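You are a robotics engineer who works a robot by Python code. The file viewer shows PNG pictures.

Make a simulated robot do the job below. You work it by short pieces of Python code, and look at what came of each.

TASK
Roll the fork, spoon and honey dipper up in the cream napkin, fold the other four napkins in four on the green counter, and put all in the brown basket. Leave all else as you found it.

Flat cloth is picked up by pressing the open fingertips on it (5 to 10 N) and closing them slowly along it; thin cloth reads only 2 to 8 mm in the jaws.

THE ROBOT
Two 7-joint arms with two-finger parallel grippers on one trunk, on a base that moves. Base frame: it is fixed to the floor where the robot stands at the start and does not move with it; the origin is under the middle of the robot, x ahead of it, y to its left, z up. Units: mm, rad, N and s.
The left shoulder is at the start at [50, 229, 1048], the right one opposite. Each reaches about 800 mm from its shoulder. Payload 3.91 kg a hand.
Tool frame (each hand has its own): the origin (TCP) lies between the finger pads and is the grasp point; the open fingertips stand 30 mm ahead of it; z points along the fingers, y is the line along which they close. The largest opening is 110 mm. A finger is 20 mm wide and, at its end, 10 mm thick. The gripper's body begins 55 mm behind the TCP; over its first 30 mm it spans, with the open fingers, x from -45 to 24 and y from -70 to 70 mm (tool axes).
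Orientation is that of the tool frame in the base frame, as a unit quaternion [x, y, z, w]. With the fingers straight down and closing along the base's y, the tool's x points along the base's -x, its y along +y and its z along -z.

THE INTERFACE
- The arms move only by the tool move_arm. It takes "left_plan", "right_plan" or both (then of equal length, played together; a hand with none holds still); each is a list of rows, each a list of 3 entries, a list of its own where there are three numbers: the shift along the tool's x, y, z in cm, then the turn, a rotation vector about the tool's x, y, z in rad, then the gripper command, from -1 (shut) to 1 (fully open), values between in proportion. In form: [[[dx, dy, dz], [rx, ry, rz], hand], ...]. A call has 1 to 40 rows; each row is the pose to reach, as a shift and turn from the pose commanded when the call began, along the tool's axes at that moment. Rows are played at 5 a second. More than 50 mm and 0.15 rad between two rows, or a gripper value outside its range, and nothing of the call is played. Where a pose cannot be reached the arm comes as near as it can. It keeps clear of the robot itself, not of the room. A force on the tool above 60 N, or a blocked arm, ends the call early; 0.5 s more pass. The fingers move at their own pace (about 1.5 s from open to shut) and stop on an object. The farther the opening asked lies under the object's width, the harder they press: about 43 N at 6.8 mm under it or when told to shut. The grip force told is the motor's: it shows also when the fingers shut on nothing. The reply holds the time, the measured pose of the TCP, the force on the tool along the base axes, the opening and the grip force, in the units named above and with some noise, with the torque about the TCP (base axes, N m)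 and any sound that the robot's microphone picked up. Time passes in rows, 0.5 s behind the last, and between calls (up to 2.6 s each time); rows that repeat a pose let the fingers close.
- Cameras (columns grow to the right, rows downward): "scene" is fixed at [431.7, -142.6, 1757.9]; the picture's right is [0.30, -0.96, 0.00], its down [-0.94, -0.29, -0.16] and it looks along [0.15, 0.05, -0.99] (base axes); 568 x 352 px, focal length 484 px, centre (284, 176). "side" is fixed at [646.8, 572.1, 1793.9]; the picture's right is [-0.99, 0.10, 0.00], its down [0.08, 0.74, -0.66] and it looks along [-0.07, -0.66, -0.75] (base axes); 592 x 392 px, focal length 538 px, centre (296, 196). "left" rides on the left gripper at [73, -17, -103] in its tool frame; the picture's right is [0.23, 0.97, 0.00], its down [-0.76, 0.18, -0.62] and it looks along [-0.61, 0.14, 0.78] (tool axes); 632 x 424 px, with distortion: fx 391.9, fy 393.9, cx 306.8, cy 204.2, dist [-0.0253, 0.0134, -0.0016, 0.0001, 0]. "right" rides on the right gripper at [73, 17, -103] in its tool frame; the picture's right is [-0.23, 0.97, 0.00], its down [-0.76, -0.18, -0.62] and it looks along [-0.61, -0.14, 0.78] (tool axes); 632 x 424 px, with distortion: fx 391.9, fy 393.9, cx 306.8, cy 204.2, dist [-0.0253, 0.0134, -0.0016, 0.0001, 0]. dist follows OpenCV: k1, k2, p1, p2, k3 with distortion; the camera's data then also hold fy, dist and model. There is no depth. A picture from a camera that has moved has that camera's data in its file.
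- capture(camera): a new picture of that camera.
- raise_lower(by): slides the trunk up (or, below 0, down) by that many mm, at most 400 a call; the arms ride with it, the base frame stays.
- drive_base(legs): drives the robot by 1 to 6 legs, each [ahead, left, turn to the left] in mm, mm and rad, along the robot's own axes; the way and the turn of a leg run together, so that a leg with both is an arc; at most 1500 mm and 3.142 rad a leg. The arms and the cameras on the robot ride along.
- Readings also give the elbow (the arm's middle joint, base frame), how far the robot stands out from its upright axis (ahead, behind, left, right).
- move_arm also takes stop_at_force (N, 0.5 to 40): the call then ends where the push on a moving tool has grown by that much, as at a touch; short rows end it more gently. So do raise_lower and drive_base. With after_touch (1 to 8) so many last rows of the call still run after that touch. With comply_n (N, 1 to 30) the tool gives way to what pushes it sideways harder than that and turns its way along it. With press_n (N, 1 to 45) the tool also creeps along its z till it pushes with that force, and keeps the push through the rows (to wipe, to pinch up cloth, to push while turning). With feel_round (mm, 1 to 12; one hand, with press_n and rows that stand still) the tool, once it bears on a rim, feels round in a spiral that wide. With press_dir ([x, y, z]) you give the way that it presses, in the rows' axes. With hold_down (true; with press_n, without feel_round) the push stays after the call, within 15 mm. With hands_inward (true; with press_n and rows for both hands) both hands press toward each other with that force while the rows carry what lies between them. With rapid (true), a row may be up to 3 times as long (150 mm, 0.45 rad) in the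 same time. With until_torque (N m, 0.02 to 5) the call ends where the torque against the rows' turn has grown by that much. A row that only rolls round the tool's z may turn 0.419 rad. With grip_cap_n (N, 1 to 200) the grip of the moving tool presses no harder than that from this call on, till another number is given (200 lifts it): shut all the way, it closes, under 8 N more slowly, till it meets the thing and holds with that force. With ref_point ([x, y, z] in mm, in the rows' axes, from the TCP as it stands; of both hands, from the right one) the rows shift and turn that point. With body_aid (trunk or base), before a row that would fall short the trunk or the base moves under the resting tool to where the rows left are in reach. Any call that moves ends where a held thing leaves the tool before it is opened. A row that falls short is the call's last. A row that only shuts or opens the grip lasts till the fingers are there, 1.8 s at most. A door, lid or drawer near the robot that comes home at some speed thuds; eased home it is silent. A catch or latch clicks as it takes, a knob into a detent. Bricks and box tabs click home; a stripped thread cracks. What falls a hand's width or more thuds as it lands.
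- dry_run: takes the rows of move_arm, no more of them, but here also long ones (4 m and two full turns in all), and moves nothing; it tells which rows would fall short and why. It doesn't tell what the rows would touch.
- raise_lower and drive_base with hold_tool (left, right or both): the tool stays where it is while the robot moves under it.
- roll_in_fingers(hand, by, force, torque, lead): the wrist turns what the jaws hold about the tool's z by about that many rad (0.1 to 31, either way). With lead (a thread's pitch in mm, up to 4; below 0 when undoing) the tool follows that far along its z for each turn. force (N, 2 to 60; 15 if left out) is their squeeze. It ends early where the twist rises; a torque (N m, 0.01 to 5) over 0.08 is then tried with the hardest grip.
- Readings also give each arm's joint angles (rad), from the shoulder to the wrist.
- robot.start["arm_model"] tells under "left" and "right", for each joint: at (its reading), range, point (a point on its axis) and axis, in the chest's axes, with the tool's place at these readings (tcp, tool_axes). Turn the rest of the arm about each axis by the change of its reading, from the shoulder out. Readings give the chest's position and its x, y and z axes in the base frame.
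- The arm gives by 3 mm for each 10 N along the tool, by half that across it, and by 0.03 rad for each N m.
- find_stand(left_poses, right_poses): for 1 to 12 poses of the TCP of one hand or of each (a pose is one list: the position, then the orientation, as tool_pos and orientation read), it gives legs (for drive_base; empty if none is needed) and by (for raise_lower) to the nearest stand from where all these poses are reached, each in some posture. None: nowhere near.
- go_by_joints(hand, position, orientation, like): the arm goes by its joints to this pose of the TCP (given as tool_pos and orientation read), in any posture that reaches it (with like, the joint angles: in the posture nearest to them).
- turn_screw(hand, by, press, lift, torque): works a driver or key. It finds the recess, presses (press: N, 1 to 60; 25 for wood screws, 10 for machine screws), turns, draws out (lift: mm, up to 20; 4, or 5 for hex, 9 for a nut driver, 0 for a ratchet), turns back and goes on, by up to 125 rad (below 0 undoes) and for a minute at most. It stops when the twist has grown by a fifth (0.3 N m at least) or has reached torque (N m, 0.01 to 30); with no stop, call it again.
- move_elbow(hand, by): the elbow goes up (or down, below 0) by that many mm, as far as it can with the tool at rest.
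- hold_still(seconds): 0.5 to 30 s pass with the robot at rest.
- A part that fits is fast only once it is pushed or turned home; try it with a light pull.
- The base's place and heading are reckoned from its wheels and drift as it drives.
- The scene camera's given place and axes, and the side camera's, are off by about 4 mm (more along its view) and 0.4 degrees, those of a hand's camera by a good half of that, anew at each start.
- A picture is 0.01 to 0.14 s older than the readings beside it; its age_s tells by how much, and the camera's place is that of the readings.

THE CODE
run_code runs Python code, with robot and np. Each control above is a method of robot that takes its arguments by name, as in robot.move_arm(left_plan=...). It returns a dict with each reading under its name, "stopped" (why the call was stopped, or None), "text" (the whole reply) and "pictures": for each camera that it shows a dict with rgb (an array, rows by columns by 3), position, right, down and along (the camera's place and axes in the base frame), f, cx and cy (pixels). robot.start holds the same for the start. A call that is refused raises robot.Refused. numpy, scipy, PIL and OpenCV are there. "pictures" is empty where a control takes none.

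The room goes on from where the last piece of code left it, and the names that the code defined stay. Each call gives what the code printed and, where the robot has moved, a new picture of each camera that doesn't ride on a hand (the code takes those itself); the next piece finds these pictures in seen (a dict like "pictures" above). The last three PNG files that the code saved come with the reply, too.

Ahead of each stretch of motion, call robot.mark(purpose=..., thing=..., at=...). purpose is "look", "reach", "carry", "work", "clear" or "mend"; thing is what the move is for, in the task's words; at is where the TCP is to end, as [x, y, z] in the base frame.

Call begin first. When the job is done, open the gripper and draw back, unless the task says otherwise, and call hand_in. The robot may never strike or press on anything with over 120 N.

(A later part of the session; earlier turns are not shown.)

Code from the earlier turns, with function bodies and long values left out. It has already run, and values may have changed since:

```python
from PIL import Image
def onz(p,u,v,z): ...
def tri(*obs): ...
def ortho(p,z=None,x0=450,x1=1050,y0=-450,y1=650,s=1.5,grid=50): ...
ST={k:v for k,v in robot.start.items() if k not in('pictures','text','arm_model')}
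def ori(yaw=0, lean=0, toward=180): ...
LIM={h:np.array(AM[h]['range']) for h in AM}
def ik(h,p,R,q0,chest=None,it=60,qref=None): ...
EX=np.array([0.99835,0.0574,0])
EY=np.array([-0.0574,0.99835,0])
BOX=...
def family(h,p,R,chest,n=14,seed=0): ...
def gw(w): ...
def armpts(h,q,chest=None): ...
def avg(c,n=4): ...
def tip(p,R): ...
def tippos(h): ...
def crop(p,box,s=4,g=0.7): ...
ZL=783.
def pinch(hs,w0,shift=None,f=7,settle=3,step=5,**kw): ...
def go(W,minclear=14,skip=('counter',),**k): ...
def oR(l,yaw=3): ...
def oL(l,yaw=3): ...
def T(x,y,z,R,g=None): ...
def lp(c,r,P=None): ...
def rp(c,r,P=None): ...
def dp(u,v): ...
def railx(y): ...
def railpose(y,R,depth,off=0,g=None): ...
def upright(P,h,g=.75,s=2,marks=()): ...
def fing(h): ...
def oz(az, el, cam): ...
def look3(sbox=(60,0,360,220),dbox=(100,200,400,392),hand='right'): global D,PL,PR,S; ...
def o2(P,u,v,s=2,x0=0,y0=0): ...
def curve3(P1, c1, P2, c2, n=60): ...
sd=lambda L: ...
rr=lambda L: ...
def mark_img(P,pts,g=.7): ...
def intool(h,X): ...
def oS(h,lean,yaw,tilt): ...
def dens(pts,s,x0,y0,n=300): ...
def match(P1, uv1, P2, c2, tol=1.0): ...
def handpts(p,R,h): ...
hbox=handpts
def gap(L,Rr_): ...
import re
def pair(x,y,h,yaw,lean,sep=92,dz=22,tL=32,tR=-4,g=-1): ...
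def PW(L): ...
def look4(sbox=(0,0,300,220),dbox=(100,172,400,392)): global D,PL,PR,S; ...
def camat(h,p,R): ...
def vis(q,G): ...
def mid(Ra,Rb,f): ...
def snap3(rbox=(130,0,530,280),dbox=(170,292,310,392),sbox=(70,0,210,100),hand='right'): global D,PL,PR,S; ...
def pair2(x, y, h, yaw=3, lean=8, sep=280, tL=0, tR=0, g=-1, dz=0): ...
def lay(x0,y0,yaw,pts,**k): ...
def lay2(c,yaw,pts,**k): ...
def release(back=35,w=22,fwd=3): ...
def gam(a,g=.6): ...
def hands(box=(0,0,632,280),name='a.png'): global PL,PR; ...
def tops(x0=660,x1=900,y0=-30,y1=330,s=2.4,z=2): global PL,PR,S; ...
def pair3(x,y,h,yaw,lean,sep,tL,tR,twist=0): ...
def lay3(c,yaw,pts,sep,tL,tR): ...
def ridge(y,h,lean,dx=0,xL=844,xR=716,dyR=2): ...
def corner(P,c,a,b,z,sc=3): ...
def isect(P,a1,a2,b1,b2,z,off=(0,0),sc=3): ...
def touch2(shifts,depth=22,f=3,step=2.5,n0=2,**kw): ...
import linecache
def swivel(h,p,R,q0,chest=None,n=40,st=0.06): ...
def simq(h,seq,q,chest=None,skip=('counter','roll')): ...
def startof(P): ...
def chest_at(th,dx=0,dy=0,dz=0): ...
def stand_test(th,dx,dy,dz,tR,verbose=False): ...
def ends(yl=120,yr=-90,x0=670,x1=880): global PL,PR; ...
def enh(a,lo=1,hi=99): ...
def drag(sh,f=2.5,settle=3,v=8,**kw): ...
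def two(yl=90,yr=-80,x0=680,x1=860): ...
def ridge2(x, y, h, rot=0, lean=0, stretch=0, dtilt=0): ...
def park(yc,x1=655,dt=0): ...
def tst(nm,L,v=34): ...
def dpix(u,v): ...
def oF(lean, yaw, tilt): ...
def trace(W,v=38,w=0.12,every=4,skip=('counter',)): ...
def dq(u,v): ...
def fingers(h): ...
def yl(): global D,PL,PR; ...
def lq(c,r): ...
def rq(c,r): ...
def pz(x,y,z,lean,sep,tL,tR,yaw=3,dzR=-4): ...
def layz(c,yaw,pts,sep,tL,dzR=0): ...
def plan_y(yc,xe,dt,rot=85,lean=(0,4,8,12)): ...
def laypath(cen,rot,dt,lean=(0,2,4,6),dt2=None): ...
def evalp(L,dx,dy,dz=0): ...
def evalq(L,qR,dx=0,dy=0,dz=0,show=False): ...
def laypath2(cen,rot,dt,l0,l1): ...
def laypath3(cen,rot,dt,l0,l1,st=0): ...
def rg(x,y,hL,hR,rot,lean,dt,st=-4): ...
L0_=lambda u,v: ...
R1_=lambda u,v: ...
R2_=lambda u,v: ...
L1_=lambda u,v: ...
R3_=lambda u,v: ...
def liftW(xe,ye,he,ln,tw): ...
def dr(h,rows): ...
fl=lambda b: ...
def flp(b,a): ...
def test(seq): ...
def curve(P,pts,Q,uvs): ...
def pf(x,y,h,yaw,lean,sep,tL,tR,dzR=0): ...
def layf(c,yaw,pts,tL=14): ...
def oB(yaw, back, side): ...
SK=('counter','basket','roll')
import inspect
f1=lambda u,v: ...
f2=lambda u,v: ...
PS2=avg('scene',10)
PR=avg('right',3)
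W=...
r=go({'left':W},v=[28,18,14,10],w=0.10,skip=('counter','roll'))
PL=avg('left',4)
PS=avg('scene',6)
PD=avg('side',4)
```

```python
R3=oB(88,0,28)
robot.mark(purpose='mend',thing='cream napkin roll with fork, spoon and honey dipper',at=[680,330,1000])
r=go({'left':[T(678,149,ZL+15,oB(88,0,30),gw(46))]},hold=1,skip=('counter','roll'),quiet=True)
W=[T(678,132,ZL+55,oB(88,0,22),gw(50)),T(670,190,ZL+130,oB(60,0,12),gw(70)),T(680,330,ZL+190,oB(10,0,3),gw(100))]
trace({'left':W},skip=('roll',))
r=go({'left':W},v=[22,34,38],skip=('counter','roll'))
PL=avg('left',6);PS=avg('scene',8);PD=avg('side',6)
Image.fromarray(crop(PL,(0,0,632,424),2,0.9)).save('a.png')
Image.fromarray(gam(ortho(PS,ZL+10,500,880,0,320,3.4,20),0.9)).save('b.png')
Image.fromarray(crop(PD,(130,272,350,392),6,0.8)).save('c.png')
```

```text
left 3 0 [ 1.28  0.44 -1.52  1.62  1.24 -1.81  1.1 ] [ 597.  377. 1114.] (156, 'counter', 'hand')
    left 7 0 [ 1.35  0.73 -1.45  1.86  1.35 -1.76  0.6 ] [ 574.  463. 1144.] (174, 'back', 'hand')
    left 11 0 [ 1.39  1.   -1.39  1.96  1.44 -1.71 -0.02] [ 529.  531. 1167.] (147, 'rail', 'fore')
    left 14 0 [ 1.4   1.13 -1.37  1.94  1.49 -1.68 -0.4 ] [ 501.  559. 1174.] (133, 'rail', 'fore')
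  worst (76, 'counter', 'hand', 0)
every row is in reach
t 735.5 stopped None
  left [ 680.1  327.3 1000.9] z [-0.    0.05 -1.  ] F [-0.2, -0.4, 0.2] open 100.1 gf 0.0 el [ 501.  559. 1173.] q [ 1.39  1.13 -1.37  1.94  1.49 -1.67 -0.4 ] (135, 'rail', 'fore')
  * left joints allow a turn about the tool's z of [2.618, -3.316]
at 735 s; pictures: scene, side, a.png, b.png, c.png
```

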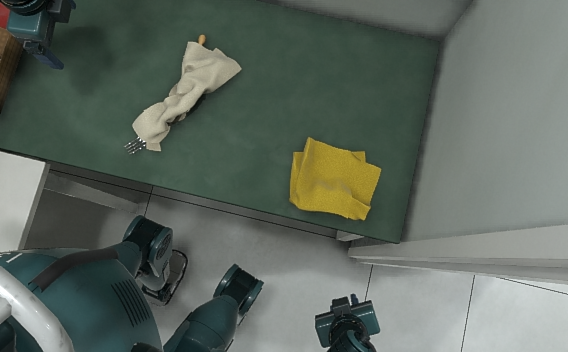

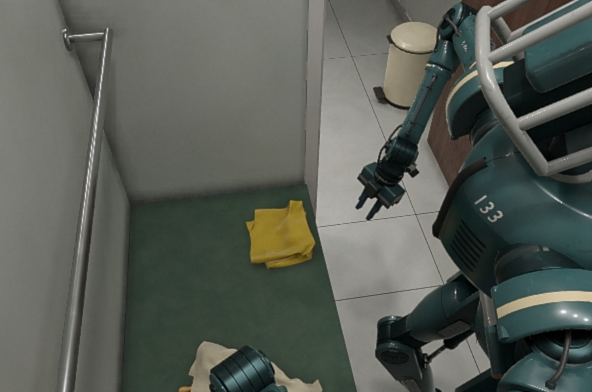

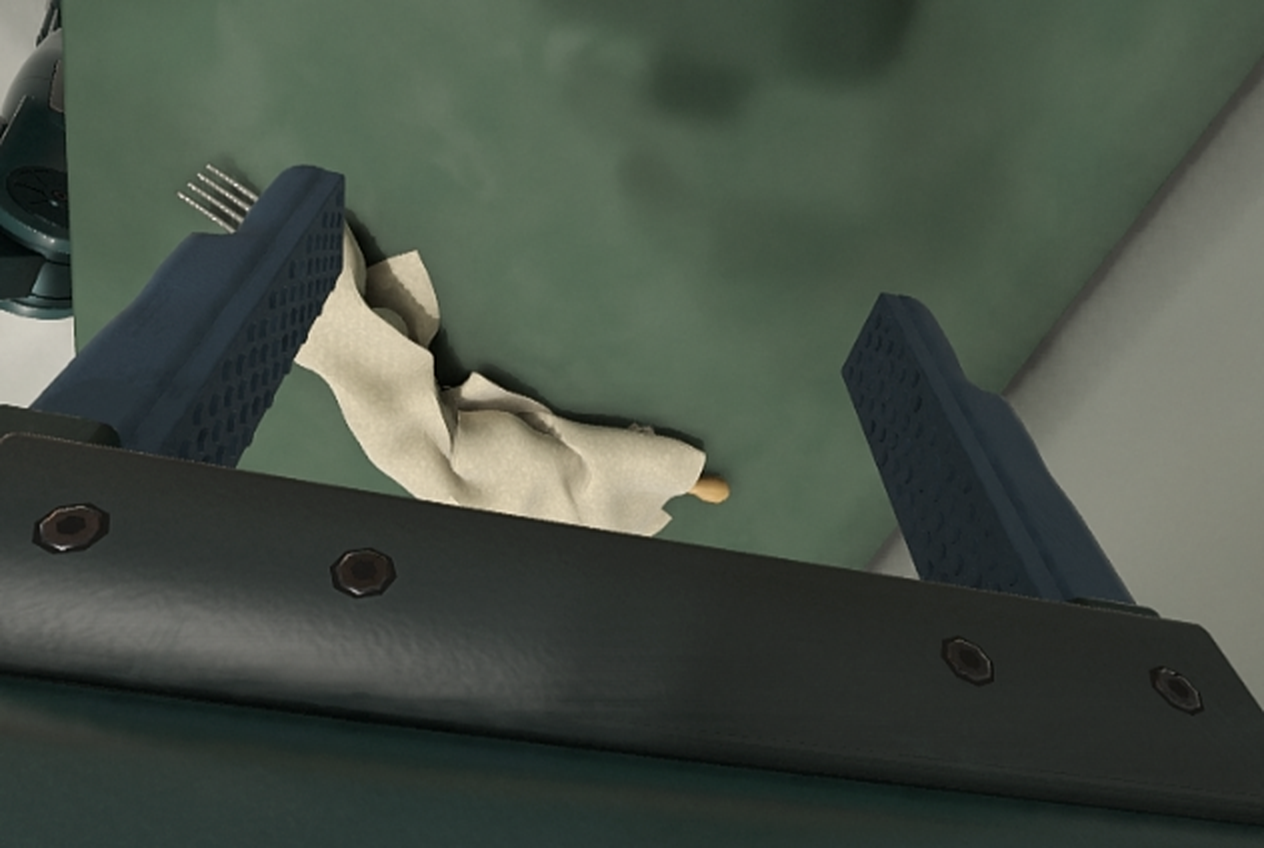

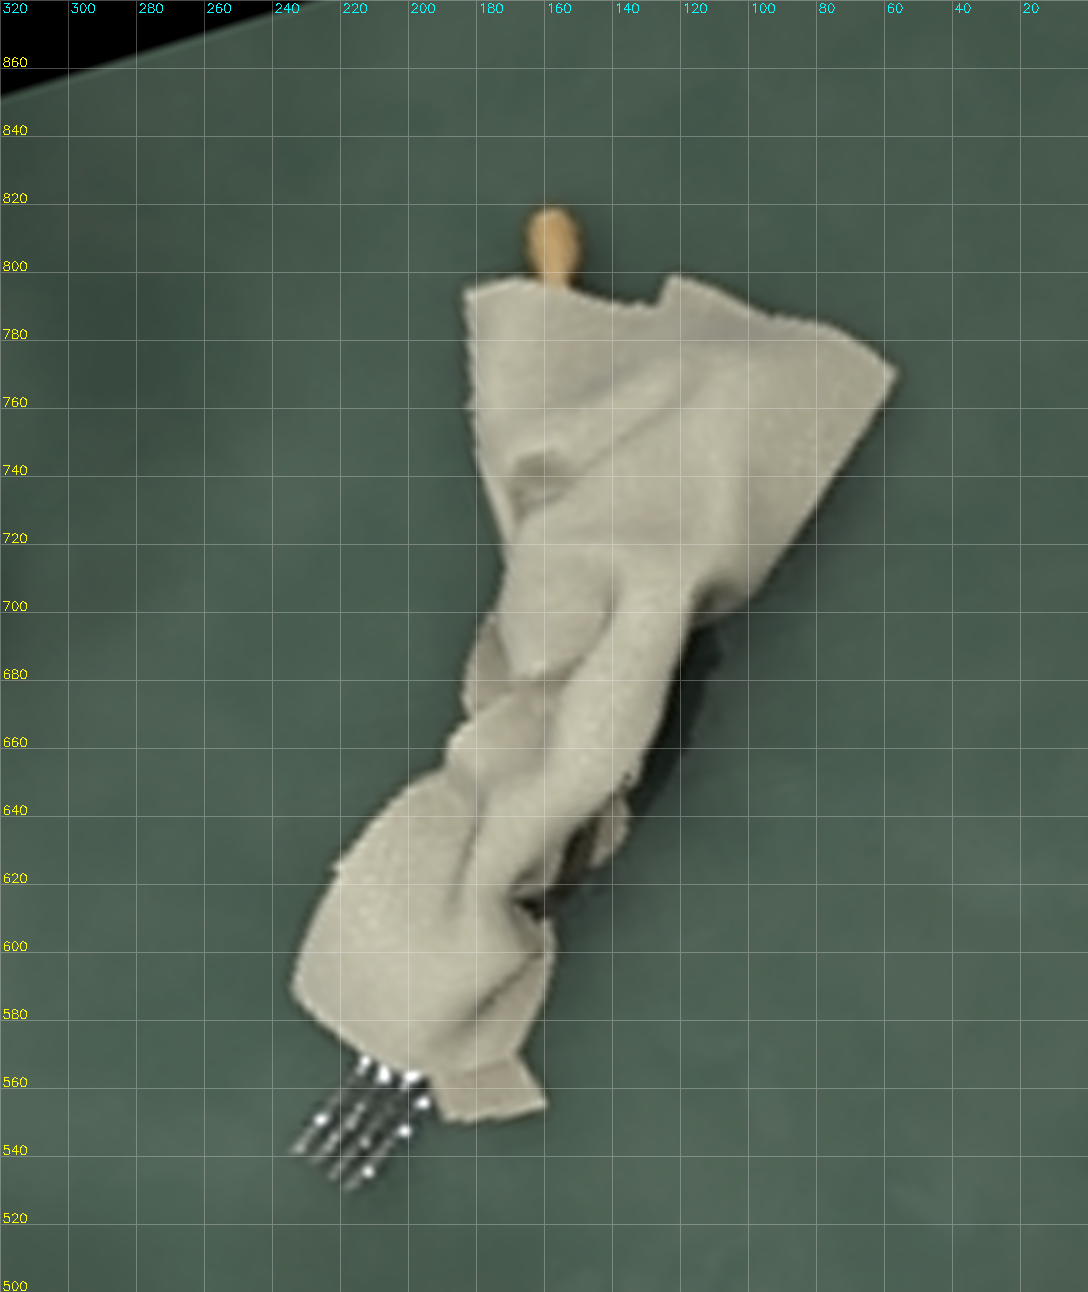

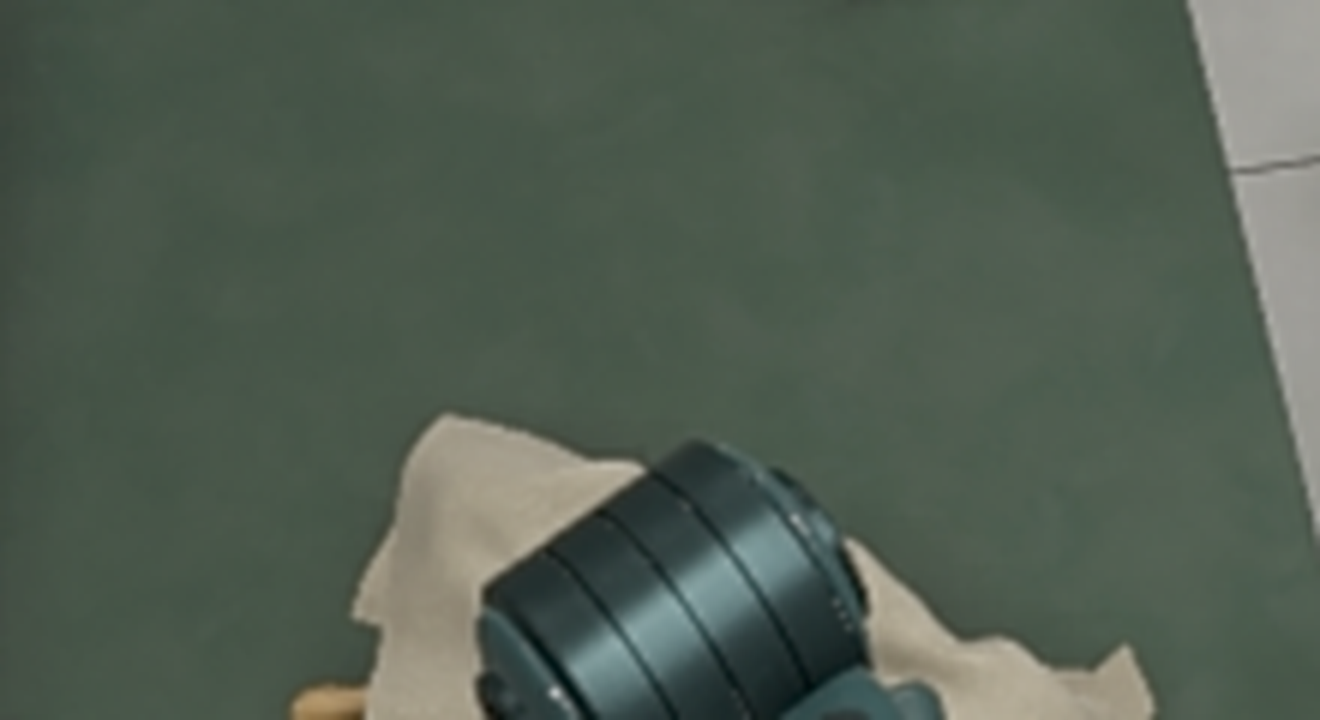

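```python
import types
names=[k for k in globals() if not k.startswith('_')]
print(' '.join(k+('()' if isinstance(globals()[k],types.FunctionType) else '') for k in names))
print(BOX)
print({k:v for k,v in robot.start.items() if k in('stands out','robot x, y, heading','chest position')})
S0=robot.start['pictures']
print(list(S0))
Image.fromarray(np.vstack([crop(S0['scene'],(0,0,568,352),2,0.8),crop(S0['side'],(0,0,568,392),2,0.8)])).save('a.png')
```

```text
robot np seen Image json k v save() pics c r a cv2 ray() onz() onx() ony() tri() proj() S D L Rr f() s3() ZC ortho() z b ex onwall() off im Rot Slerp CubicSpline PchipInterpolator AM ST fk() h t R P A least_squares() R0 ori() LIM jac() ik() EX EY cf() boxd() BOX armpts() handpts() clear() family() chest_at() Z KP st ch p F pts uv u GRIP upd() pose() gw() brief() sample() torows() predict() check() go() cap() STAND ch0 pt Rt q e qT ch1 q0 alt s minimize() hop() cost() res x0 o qv quat() chn jseq() dry() tT RT seq yw W avg() S0 D0 PR PL S1 kw tip() tippos() touch() Rs PR2 ZT grip() Rp Rf Rd h2() w zt Rdp Rm RR RL pl Rl pinch() views() crop() B ZL ZR tl tr RR2 RL2 RR3 RL3 pr Rr_ nm y oR() oL() yr yl() S_ i g T() lp() rp() dp() col x railx() RAILZ railpose() LE W2 upright() fing() rl f0 n offL SK oz() DOWN Rq look3() o2() d Rg C curve3() sd() rr() Bc Cc tcp piv Rz new mark_img() e1 e2 intool() Bn Cn inspect UP pr_ az el oS() l splprep() splev() dens() match() cD Mp tp H cKDTree gap() far near yv linecache hbox() re src j RM P_old RLs RRs pair() PW() L1 n_ look4() RLa CAMP camat() G GB vis() rs Rk pk PW1 PLa C2 RC c2 c1 m X C1 RLh xr zr RRp mid() PB snap3() PR_prev cS CC dx RQ cc tgt P1 pair2() lay() FWD lay2() HEM YW L2 release() MID gam() RLm RRm a1 RLe RRe hands() RL45 RR45 tops() RLp pair3() L0 lay3() os ridge() W1 corner()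 dg RB isect() cB touch2() yaw RA R2 t0 tR S2 swivel() simq() startof() dz ln LA SA qa inf LB SB YC th stand_test() dy c0 ends() enh() RL_ RR_ drag() two() b2 ql qr er RRd tl0 tr0 cm ridge2() park() yc dt B_ tst() FL dpix() oF() qs trace() RLy RRy RLg RRg dq() fingers() img PL0 PR0 lq() rq() pz() layz() Wr Ra Rb g_ plan_y() sw laypath() evalp() rot cen evalq() itertools time laypath2() t0_ l0 l1 P0 LY laypath3() LZ LU LD rg() LD1 LD2 PL1 PR1 PL2 Bq L0_() R1_() R2_() L1_() hemL hl best R3_() liftW() dr() tw fl() idx flp() pre test() low curve() PLb PLc obs Apt q_ pf() layf() c_ A1 tl_ tr_ RBl q1 rest R1 oB() PK WA WB WB1 kw2 WM WC WD fn PS PD bx f1() f2() WP WQ PLp WR WS PLr F0 p1 PS2 R3 types
{'part': ([490, -520, 0], [1200, -384, 2500]), 'frame': ([462, -530, 0], [520, -384, 2500]), 'back': ([935, -600, 0], [1200, 1500, 2500]), 'counter': ([498, -384, 750], [935, 1200, 783]), 'white': ([-400, 345, 0], [490, 1200, 790]), 'rail': ([852, -340, 1275], [935, 420, 1300]), 'basket': ([540, 480, 780], [930, 800, 880]), 'roll': ([595, -125, 780], [700, 160, 812]), 'left': ([-400, 930, 0], [1200, 1500, 2500])}
{'robot x, y, heading': [-3.5, 1.2, -0.003], 'stands out': [520.0, 300.0, 410.0, 670.0], 'chest position': [-0.0, -0.0, 1048.5]}
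['scene', 'right', 'left', 'side']
at 735 s; pictures: a.png
```

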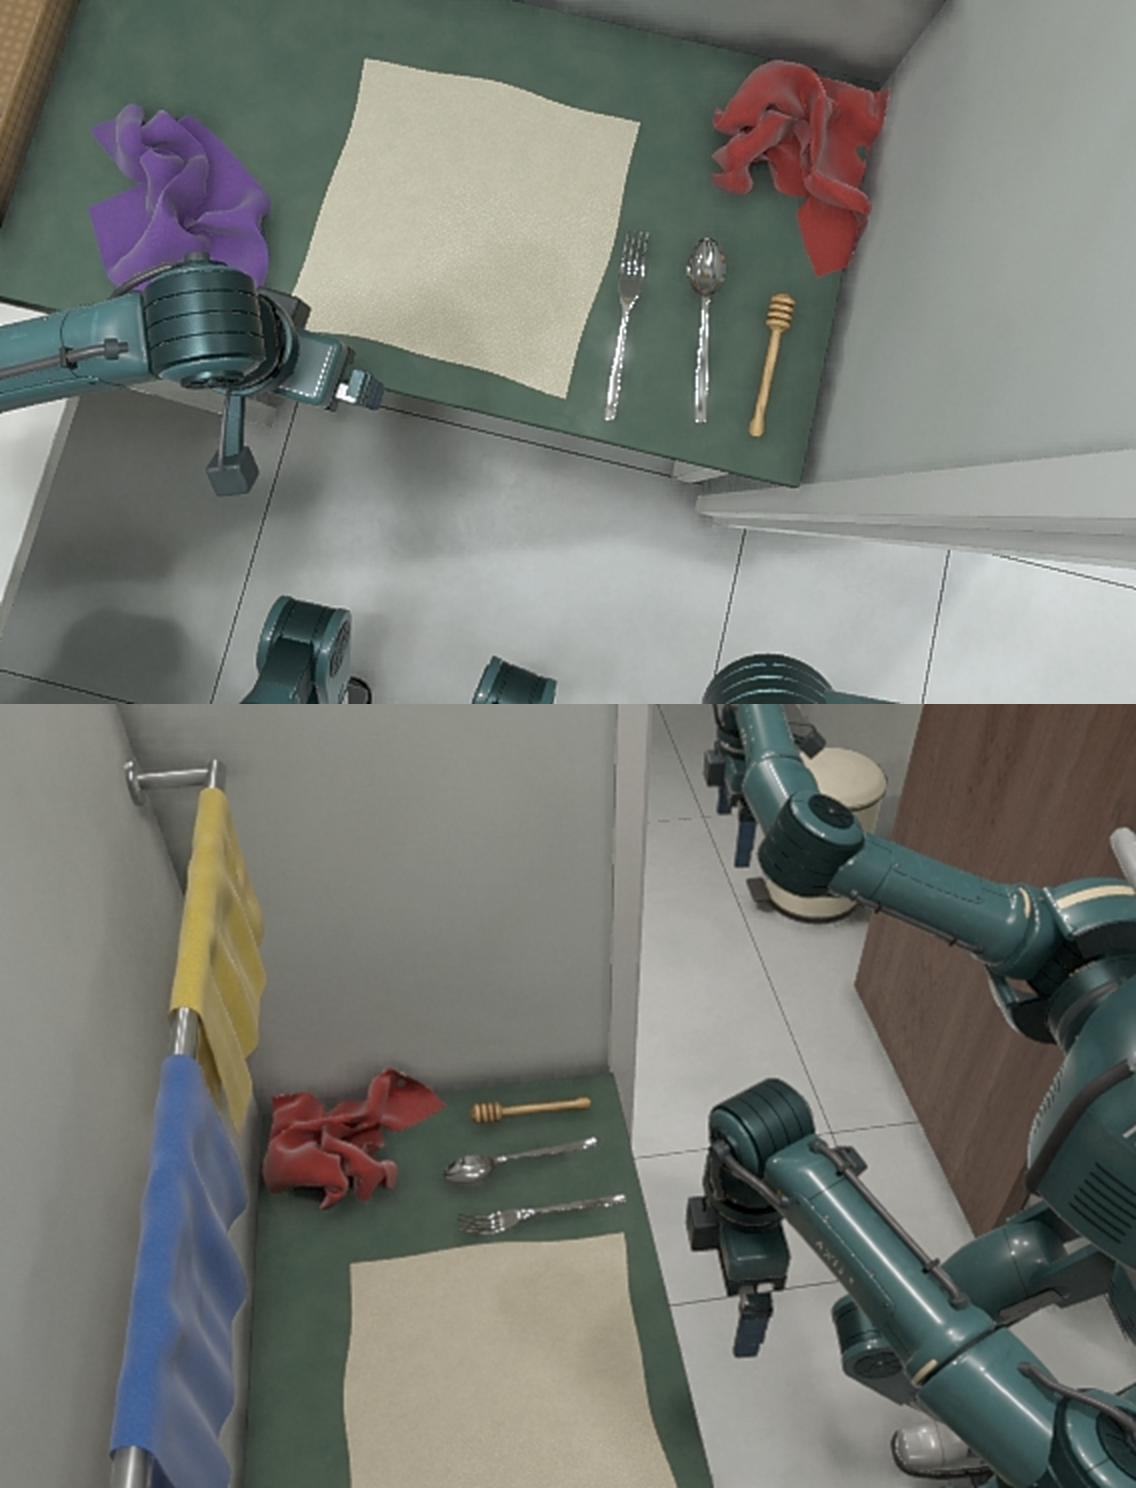

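```python
ks=[k for k in linecache.cache if not k.endswith('.py')]
print(len(ks),ks[:5],ks[-3:])
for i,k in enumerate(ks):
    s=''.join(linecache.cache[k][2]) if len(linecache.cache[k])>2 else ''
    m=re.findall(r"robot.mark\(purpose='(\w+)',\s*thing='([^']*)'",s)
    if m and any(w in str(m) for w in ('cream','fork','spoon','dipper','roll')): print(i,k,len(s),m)
Image.fromarray(gam(ortho(S0['scene'],ZL+5,500,850,-330,200,3,20),0.9)).save('a.png')
```

```text
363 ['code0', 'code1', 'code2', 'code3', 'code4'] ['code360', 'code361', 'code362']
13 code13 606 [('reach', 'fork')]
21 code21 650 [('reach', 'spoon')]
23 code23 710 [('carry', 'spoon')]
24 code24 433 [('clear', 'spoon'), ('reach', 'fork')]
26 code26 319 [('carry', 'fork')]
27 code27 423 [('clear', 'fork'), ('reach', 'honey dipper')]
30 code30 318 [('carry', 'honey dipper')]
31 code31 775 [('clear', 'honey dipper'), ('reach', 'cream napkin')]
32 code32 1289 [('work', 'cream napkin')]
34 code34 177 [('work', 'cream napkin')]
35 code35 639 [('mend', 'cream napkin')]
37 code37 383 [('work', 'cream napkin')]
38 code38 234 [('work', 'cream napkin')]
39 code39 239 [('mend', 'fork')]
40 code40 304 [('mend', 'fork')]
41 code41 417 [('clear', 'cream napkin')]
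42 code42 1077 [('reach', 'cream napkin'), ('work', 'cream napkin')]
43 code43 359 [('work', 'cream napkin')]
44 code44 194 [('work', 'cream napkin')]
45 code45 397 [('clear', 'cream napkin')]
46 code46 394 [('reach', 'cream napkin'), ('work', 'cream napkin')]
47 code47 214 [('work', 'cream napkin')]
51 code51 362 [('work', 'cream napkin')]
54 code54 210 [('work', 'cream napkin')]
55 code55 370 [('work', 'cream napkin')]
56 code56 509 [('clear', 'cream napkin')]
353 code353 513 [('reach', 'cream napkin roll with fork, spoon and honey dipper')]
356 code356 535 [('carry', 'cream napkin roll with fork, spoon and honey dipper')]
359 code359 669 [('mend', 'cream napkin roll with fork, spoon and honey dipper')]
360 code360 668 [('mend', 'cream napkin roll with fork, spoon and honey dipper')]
at 735 s; pictures: a.png
```

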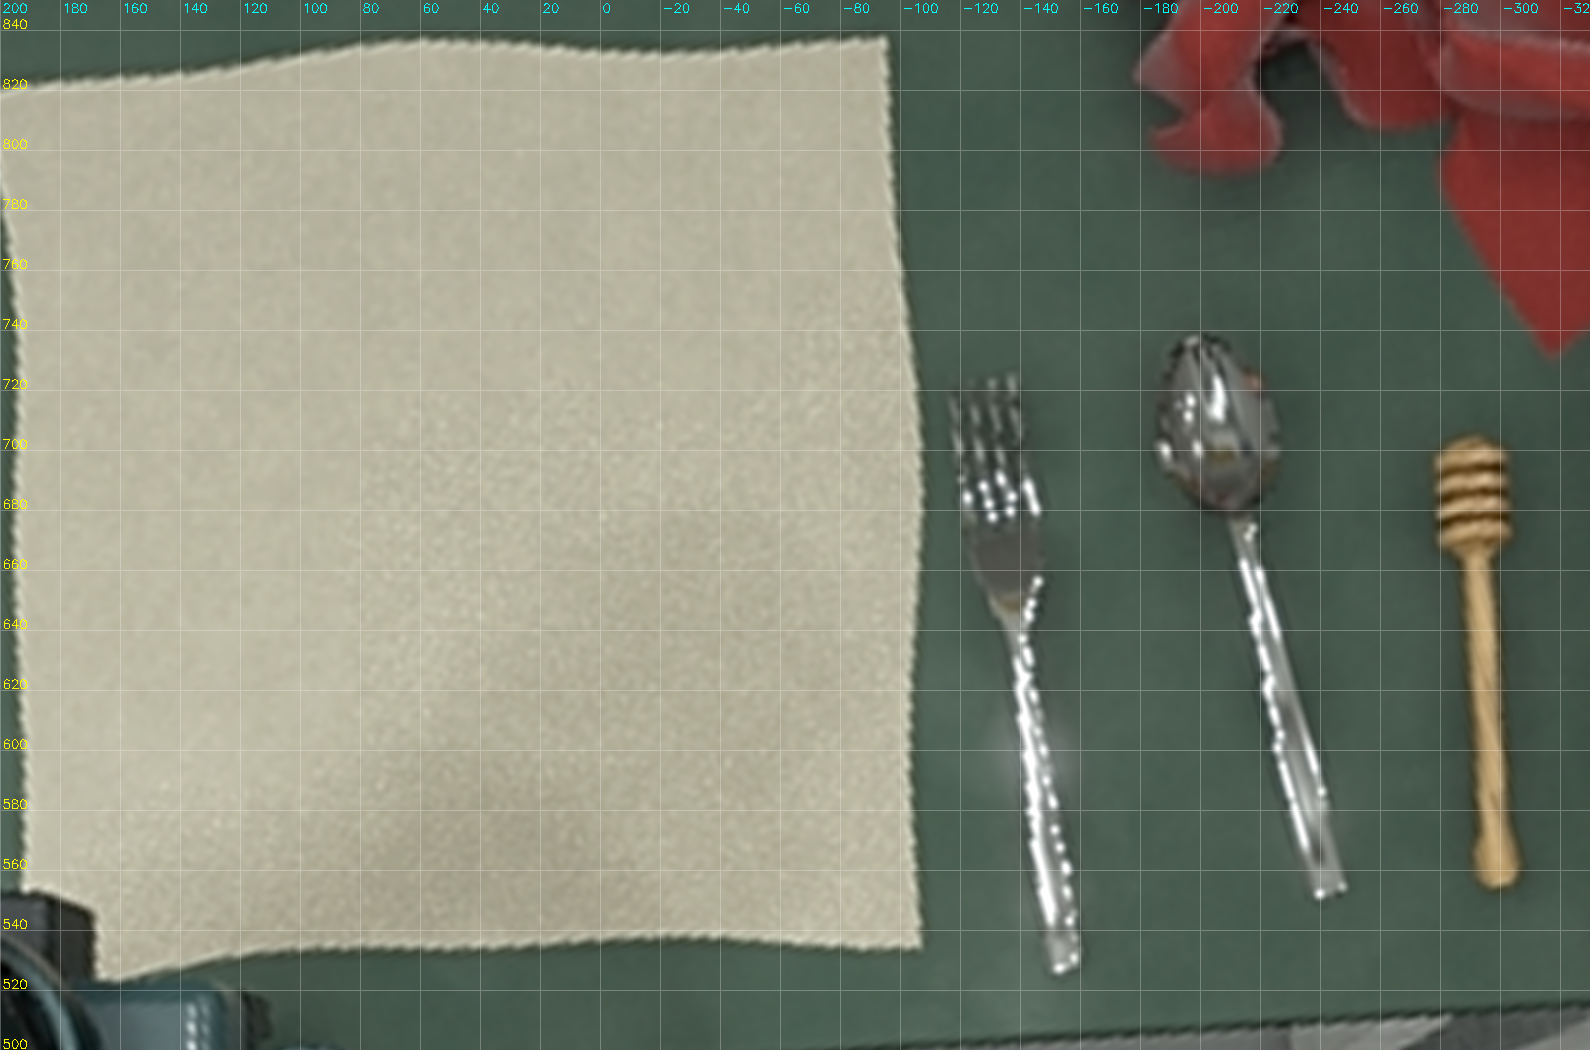

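```python
PS=avg('scene',8);PD=avg('side',8)
Image.fromarray(crop(PS,(0,130,330,352),5,0.6)).save('a.png')
Image.fromarray(crop(PD,(330,100,592,392),5,0.6)).save('b.png')
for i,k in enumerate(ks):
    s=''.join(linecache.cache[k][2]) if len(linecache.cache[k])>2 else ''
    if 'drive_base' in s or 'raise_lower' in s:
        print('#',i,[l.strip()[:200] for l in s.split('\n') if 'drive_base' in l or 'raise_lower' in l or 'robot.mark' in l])
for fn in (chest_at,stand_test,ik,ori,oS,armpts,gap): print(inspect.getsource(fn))
print({k:ST[k] for k in ST if 'chest' in k or 'heading' in k or 'stands' in k},EX,EY)
```

```text
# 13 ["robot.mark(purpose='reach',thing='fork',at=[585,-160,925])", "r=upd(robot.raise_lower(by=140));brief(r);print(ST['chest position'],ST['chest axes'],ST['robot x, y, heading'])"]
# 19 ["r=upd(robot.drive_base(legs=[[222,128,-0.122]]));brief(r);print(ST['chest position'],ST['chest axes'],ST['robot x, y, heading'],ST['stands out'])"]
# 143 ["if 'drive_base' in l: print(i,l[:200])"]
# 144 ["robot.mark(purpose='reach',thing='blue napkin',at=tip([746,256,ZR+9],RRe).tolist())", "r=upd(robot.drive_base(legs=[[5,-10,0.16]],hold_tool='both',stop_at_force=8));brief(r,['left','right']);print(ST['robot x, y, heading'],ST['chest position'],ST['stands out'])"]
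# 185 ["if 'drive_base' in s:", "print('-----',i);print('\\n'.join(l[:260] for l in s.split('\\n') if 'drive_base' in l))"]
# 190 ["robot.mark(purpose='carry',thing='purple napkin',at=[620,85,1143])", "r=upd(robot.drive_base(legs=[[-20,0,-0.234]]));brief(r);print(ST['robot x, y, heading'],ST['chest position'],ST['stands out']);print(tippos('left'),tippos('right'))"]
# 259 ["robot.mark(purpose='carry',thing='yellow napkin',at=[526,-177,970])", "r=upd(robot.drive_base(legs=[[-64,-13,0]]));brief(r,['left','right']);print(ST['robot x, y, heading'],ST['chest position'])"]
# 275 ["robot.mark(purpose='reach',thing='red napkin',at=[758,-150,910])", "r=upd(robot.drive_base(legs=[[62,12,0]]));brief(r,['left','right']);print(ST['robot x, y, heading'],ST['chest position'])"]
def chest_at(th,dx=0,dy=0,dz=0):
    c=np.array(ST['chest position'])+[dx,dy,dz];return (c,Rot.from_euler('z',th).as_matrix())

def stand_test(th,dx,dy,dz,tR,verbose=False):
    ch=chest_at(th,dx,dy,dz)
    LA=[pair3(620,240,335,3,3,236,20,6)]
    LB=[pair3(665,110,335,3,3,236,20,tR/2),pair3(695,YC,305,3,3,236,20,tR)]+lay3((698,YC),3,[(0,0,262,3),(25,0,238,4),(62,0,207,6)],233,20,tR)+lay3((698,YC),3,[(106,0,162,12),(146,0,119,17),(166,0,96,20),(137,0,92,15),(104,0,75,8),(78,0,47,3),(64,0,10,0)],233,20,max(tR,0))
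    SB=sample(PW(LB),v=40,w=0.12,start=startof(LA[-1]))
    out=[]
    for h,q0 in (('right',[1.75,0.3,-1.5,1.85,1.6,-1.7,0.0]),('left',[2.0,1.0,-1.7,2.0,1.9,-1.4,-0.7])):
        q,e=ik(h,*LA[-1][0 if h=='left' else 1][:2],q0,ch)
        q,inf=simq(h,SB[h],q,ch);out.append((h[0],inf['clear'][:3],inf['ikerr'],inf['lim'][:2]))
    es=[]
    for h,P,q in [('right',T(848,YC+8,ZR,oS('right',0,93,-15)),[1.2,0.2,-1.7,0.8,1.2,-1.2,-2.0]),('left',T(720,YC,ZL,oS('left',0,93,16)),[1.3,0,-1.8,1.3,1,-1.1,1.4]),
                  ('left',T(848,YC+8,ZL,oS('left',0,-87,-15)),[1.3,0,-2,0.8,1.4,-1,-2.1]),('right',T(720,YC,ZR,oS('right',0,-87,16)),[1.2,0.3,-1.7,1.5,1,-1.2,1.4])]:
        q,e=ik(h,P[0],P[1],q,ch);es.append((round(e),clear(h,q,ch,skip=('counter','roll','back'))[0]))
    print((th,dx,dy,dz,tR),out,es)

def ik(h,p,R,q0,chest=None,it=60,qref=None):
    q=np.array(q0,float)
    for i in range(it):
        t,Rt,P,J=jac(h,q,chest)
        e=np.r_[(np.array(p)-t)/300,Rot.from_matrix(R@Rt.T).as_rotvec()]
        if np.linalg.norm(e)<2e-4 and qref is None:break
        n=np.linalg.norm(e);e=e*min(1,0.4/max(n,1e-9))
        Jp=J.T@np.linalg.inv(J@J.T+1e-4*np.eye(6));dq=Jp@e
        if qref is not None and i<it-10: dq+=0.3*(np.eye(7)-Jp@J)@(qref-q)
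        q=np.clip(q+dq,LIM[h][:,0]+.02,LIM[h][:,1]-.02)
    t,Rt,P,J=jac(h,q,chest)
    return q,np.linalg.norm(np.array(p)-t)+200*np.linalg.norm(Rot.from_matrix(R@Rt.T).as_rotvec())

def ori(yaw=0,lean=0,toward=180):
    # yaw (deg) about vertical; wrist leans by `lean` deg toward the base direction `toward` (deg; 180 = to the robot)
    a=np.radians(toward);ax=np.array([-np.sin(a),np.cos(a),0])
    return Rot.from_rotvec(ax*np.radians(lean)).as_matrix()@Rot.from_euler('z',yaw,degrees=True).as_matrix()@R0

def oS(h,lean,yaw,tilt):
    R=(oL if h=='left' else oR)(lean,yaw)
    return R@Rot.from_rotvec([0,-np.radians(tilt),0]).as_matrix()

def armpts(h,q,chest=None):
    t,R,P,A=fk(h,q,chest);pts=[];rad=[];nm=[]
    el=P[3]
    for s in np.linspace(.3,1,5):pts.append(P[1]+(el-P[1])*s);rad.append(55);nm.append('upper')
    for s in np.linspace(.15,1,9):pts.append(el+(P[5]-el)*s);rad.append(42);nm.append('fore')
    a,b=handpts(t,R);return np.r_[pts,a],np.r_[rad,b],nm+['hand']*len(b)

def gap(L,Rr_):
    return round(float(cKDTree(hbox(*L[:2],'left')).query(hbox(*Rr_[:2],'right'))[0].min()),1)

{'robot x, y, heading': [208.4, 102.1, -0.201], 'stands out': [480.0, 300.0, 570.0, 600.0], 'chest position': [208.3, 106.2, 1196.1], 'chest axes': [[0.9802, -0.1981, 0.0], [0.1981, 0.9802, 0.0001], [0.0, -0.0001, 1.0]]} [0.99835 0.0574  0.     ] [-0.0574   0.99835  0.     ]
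at 735 s; pictures: a.png, b.png
```

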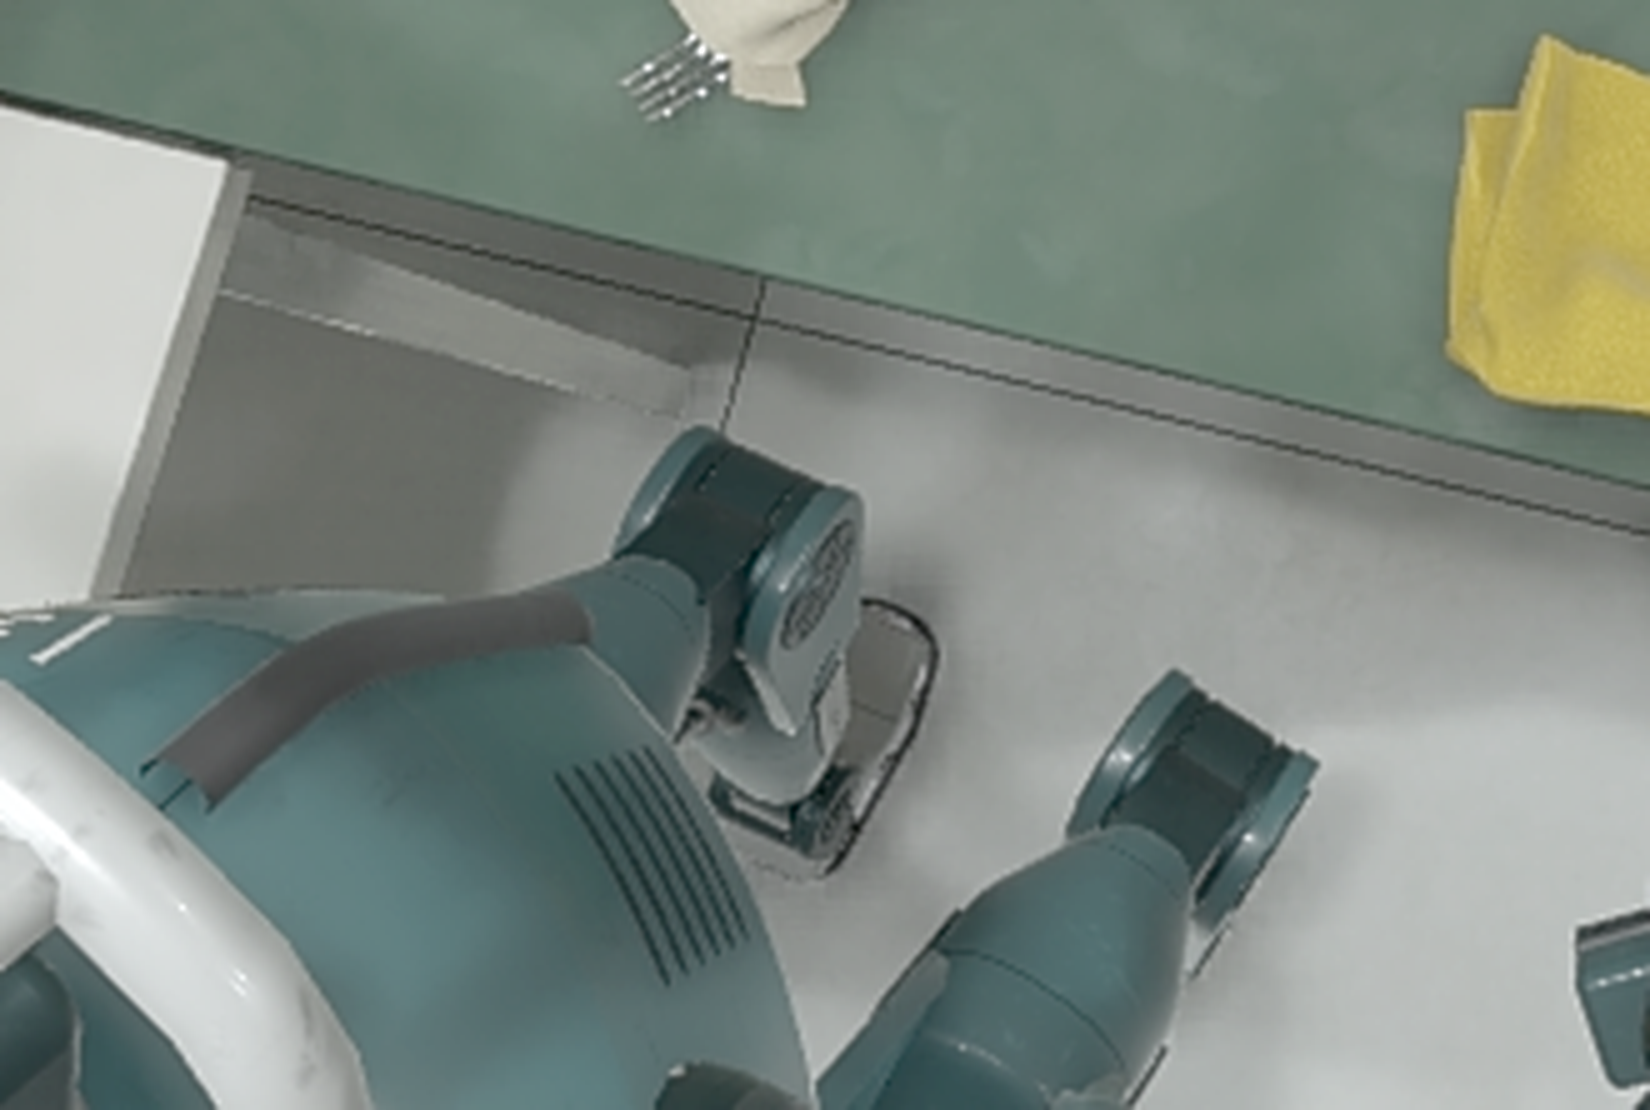

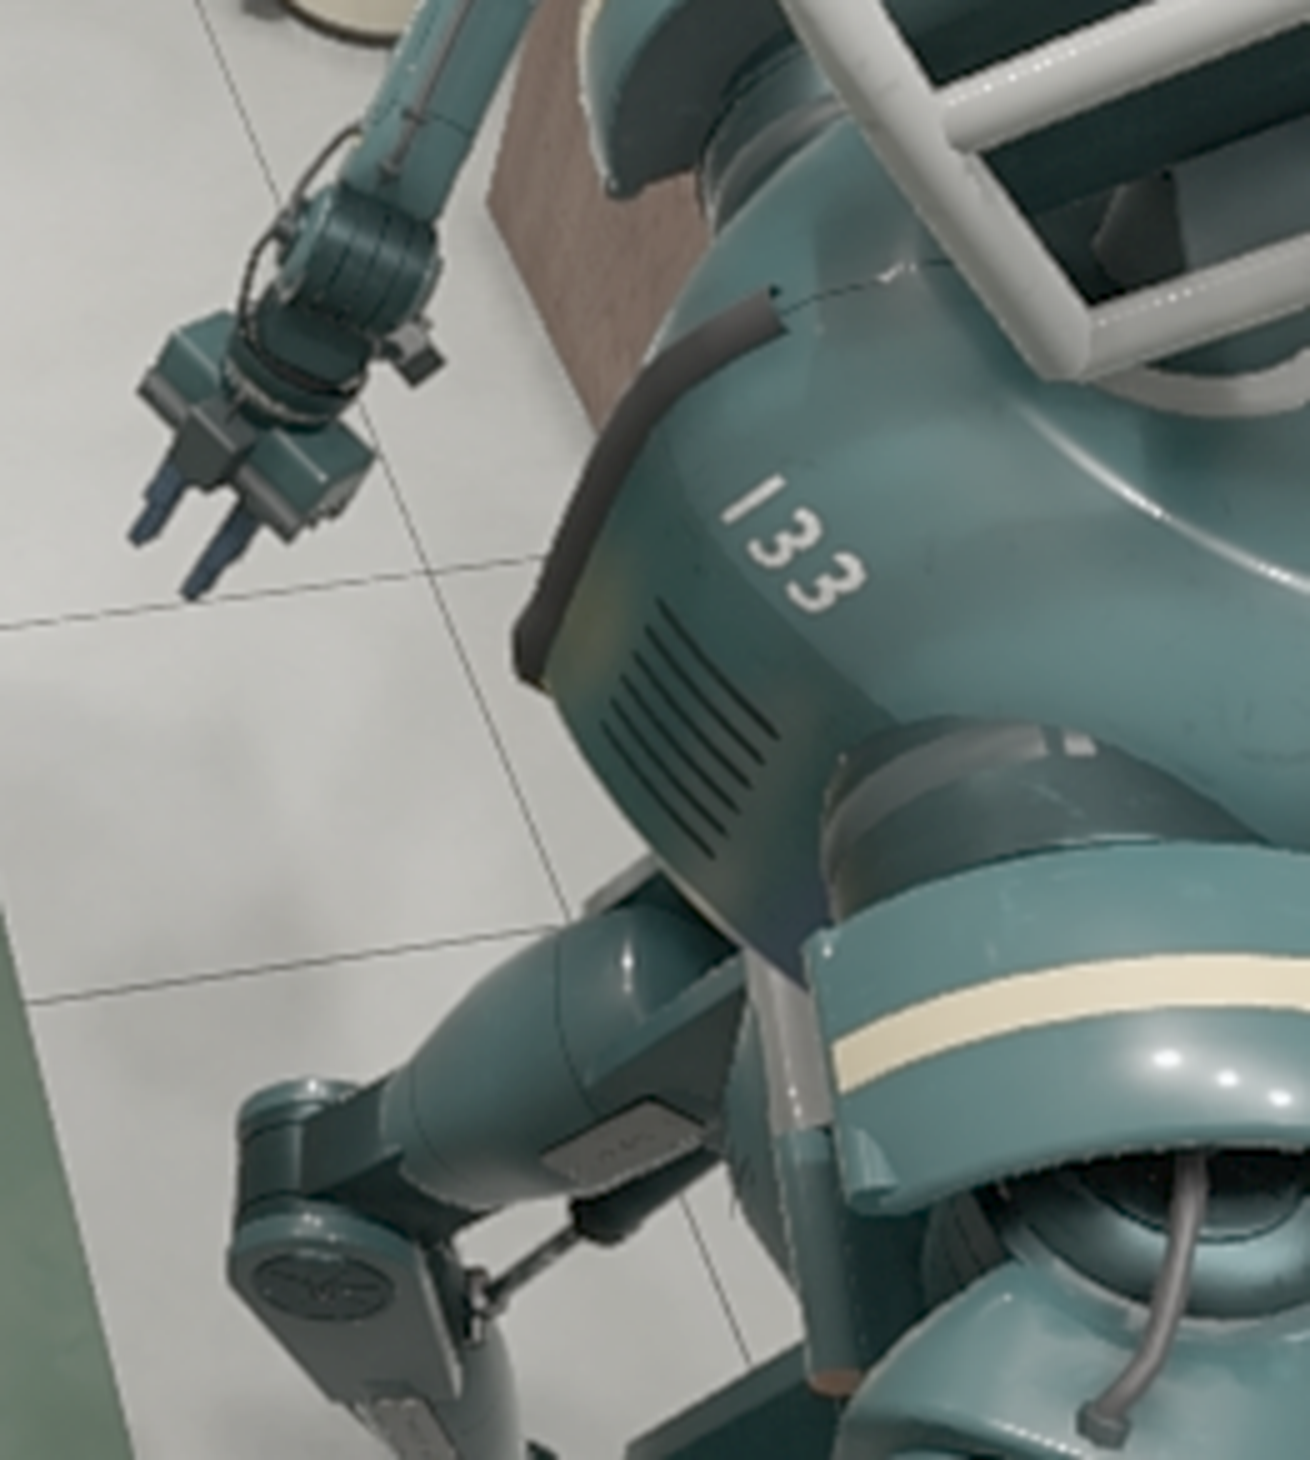

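```python
fs=lambda u,v:(PS,u/5-.5,130+v/5-.5);fd=lambda u,v:(PD,330+u/5-.5+0,100+v/5-.5)
print('R knee front inner',tri(fs(1172,675),fd(240,1240)))
print('R knee front outer',tri(fs(1315,762),fd(245,1105)))
print('R thigh seam',tri(fs(1045,985),fd(556,1020)))
print('table leg foot',onz(*fs(690,365),0).round(),onz(*fs(680,415),0).round())
print('white corner',onz(*fs(228,157),783).round(),onz(*fs(90,598),783).round(),'lower edge',onz(*fs(252,172),745).round())
print('L knee',[onz(*fs(u,v),470).round() for u,v in[(700,428),(860,495),(618,545)]],'foot',onz(*fs(935,640),10).round(),onz(*fs(865,600),10).round())
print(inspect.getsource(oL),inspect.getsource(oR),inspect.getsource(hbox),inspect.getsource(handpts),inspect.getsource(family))
print(LIM)
```

```text
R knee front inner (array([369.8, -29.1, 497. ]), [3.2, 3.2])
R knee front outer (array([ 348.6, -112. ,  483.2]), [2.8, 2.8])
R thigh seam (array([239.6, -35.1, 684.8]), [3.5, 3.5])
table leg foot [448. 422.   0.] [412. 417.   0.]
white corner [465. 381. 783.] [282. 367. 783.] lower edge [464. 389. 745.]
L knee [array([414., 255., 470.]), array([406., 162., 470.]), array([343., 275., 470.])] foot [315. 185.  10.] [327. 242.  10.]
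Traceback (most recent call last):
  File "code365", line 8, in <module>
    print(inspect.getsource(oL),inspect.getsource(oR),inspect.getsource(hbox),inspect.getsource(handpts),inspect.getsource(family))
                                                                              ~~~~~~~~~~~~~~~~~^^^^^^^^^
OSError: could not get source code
at 735 s; pictures: none, as the robot has not moved
```

```python
Ry=oB(3,5,-8)
WA_=[T(600,60,ZL+140,oB(5,3,-4),gw(60)),T(549,-199,ZL+45,Ry,gw(38))]
WB_=[T(549,-199,ZL+5,Ry,gw(38)),T(560,-195,ZL+14,Ry,-1),T(575,-160,ZL+24,oB(-35,3,-6),-1),T(615,-110,ZL+28,oB(-75,0,-4),-1),T(650,0,ZL+34,oB(-92,0,0),-1),T(660,120,ZL+80,oB(-88,0,0),-1),T(660,260,ZL+84,oB(-86,0,0),-1),T(650,380,ZL+50,oB(-84,2,0),-1),
     T(635,480,ZL+88,oB(-80,4,0),-1),T(622,545,ZL+88,oB(-79,4,2),-1),T(610,610,ZL+58,oB(-78,5,4),-1),T(600,668,ZL+24,oB(-78,6,6),-1)]
trace({'left':WA_+WB_},skip=SK,v=32)
Image.fromarray(gam(ortho(PS,ZL+8,490,720,-320,-70,5,10),0.9)).save('a.png')
```

```text
left 3 0 [ 1.37  0.91 -1.39  2.04  1.45 -1.64 -0.11] [ 548.  508. 1158.] (180, 'rail', 'fore')
    left 7 0 [ 1.33  0.57 -1.45  1.99  1.34 -1.6   0.14] [ 592.  415. 1134.] (221, 'rail', 'upper')
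    left 11 0 [ 1.29  0.15 -1.51  1.72  1.22 -1.55  0.25] [ 600.  289. 1113.] (232, 'rail', 'upper')
    left 15 0 [ 1.23 -0.3  -1.58  1.17  1.15 -1.42  0.18] [ 550.  159. 1100.] (135, 'part', 'hand')
    left 19 49 [ 1.05 -0.38 -1.6   0.86  1.   -1.28  0.05] [ 515.  141. 1057.] (126, 'part', 'hand')
    left 23 0 [ 1.1  -0.38 -1.59  0.92  1.06 -1.31 -0.28] [ 522.  141. 1069.] (118, 'part', 'hand')
    left 27 0 [ 1.15 -0.28 -1.62  1.02  1.15 -1.33 -0.74] [ 543.  164. 1076.] (126, 'part', 'hand')
    left 31 0 [ 1.2  -0.2  -1.63  1.05  1.24 -1.33 -1.28] [ 560.  187. 1085.] (153, 'part', 'hand')
    left 35 0 [ 1.25  0.1  -1.66  1.31  1.29 -1.37 -1.67] [ 593.  272. 1097.] (193, 'back', 'hand')
    left 39 0 [ 1.33  0.48 -1.63  1.68  1.34 -1.42 -1.69] [ 598.  389. 1127.] (173, 'back', 'hand')
    left 43 0 [ 1.34  0.87 -1.64  1.91  1.34 -1.39 -1.82] [ 552.  498. 1145.] (166, 'back', 'hand')
    left 47 0 [ 1.27  1.21 -1.68  1.96  1.3  -1.25 -2.04] [ 478.  574. 1156.] (168, 'back', 'hand')
    left 51 0 [ 1.29  1.55 -1.66  1.98  1.37 -1.19 -2.31] [ 388.  619. 1187.] (182, 'back', 'hand')
    left 55 0 [ 1.26  1.74 -1.7   1.82  1.42 -1.08 -2.61] [ 332.  630. 1204.] (178, 'white', 'hand')
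    left 59 0 [ 1.2   1.73 -1.84  1.58  1.49 -0.83 -2.83] [ 335.  630. 1202.] (131, 'white', 'hand')
  worst (116, 'part', 'hand', 16)
left hand would fall short: row 13, 14, 15 (row 13: joint 2 at its end (1 is at the shoulder); short by 26.0 mm and 0.0 rad; another posture of the arm reaches the last pose; with body_aid the robot looks for a place from which the rows are in reach)
at 735 s; pictures: scene, side, a.png
```

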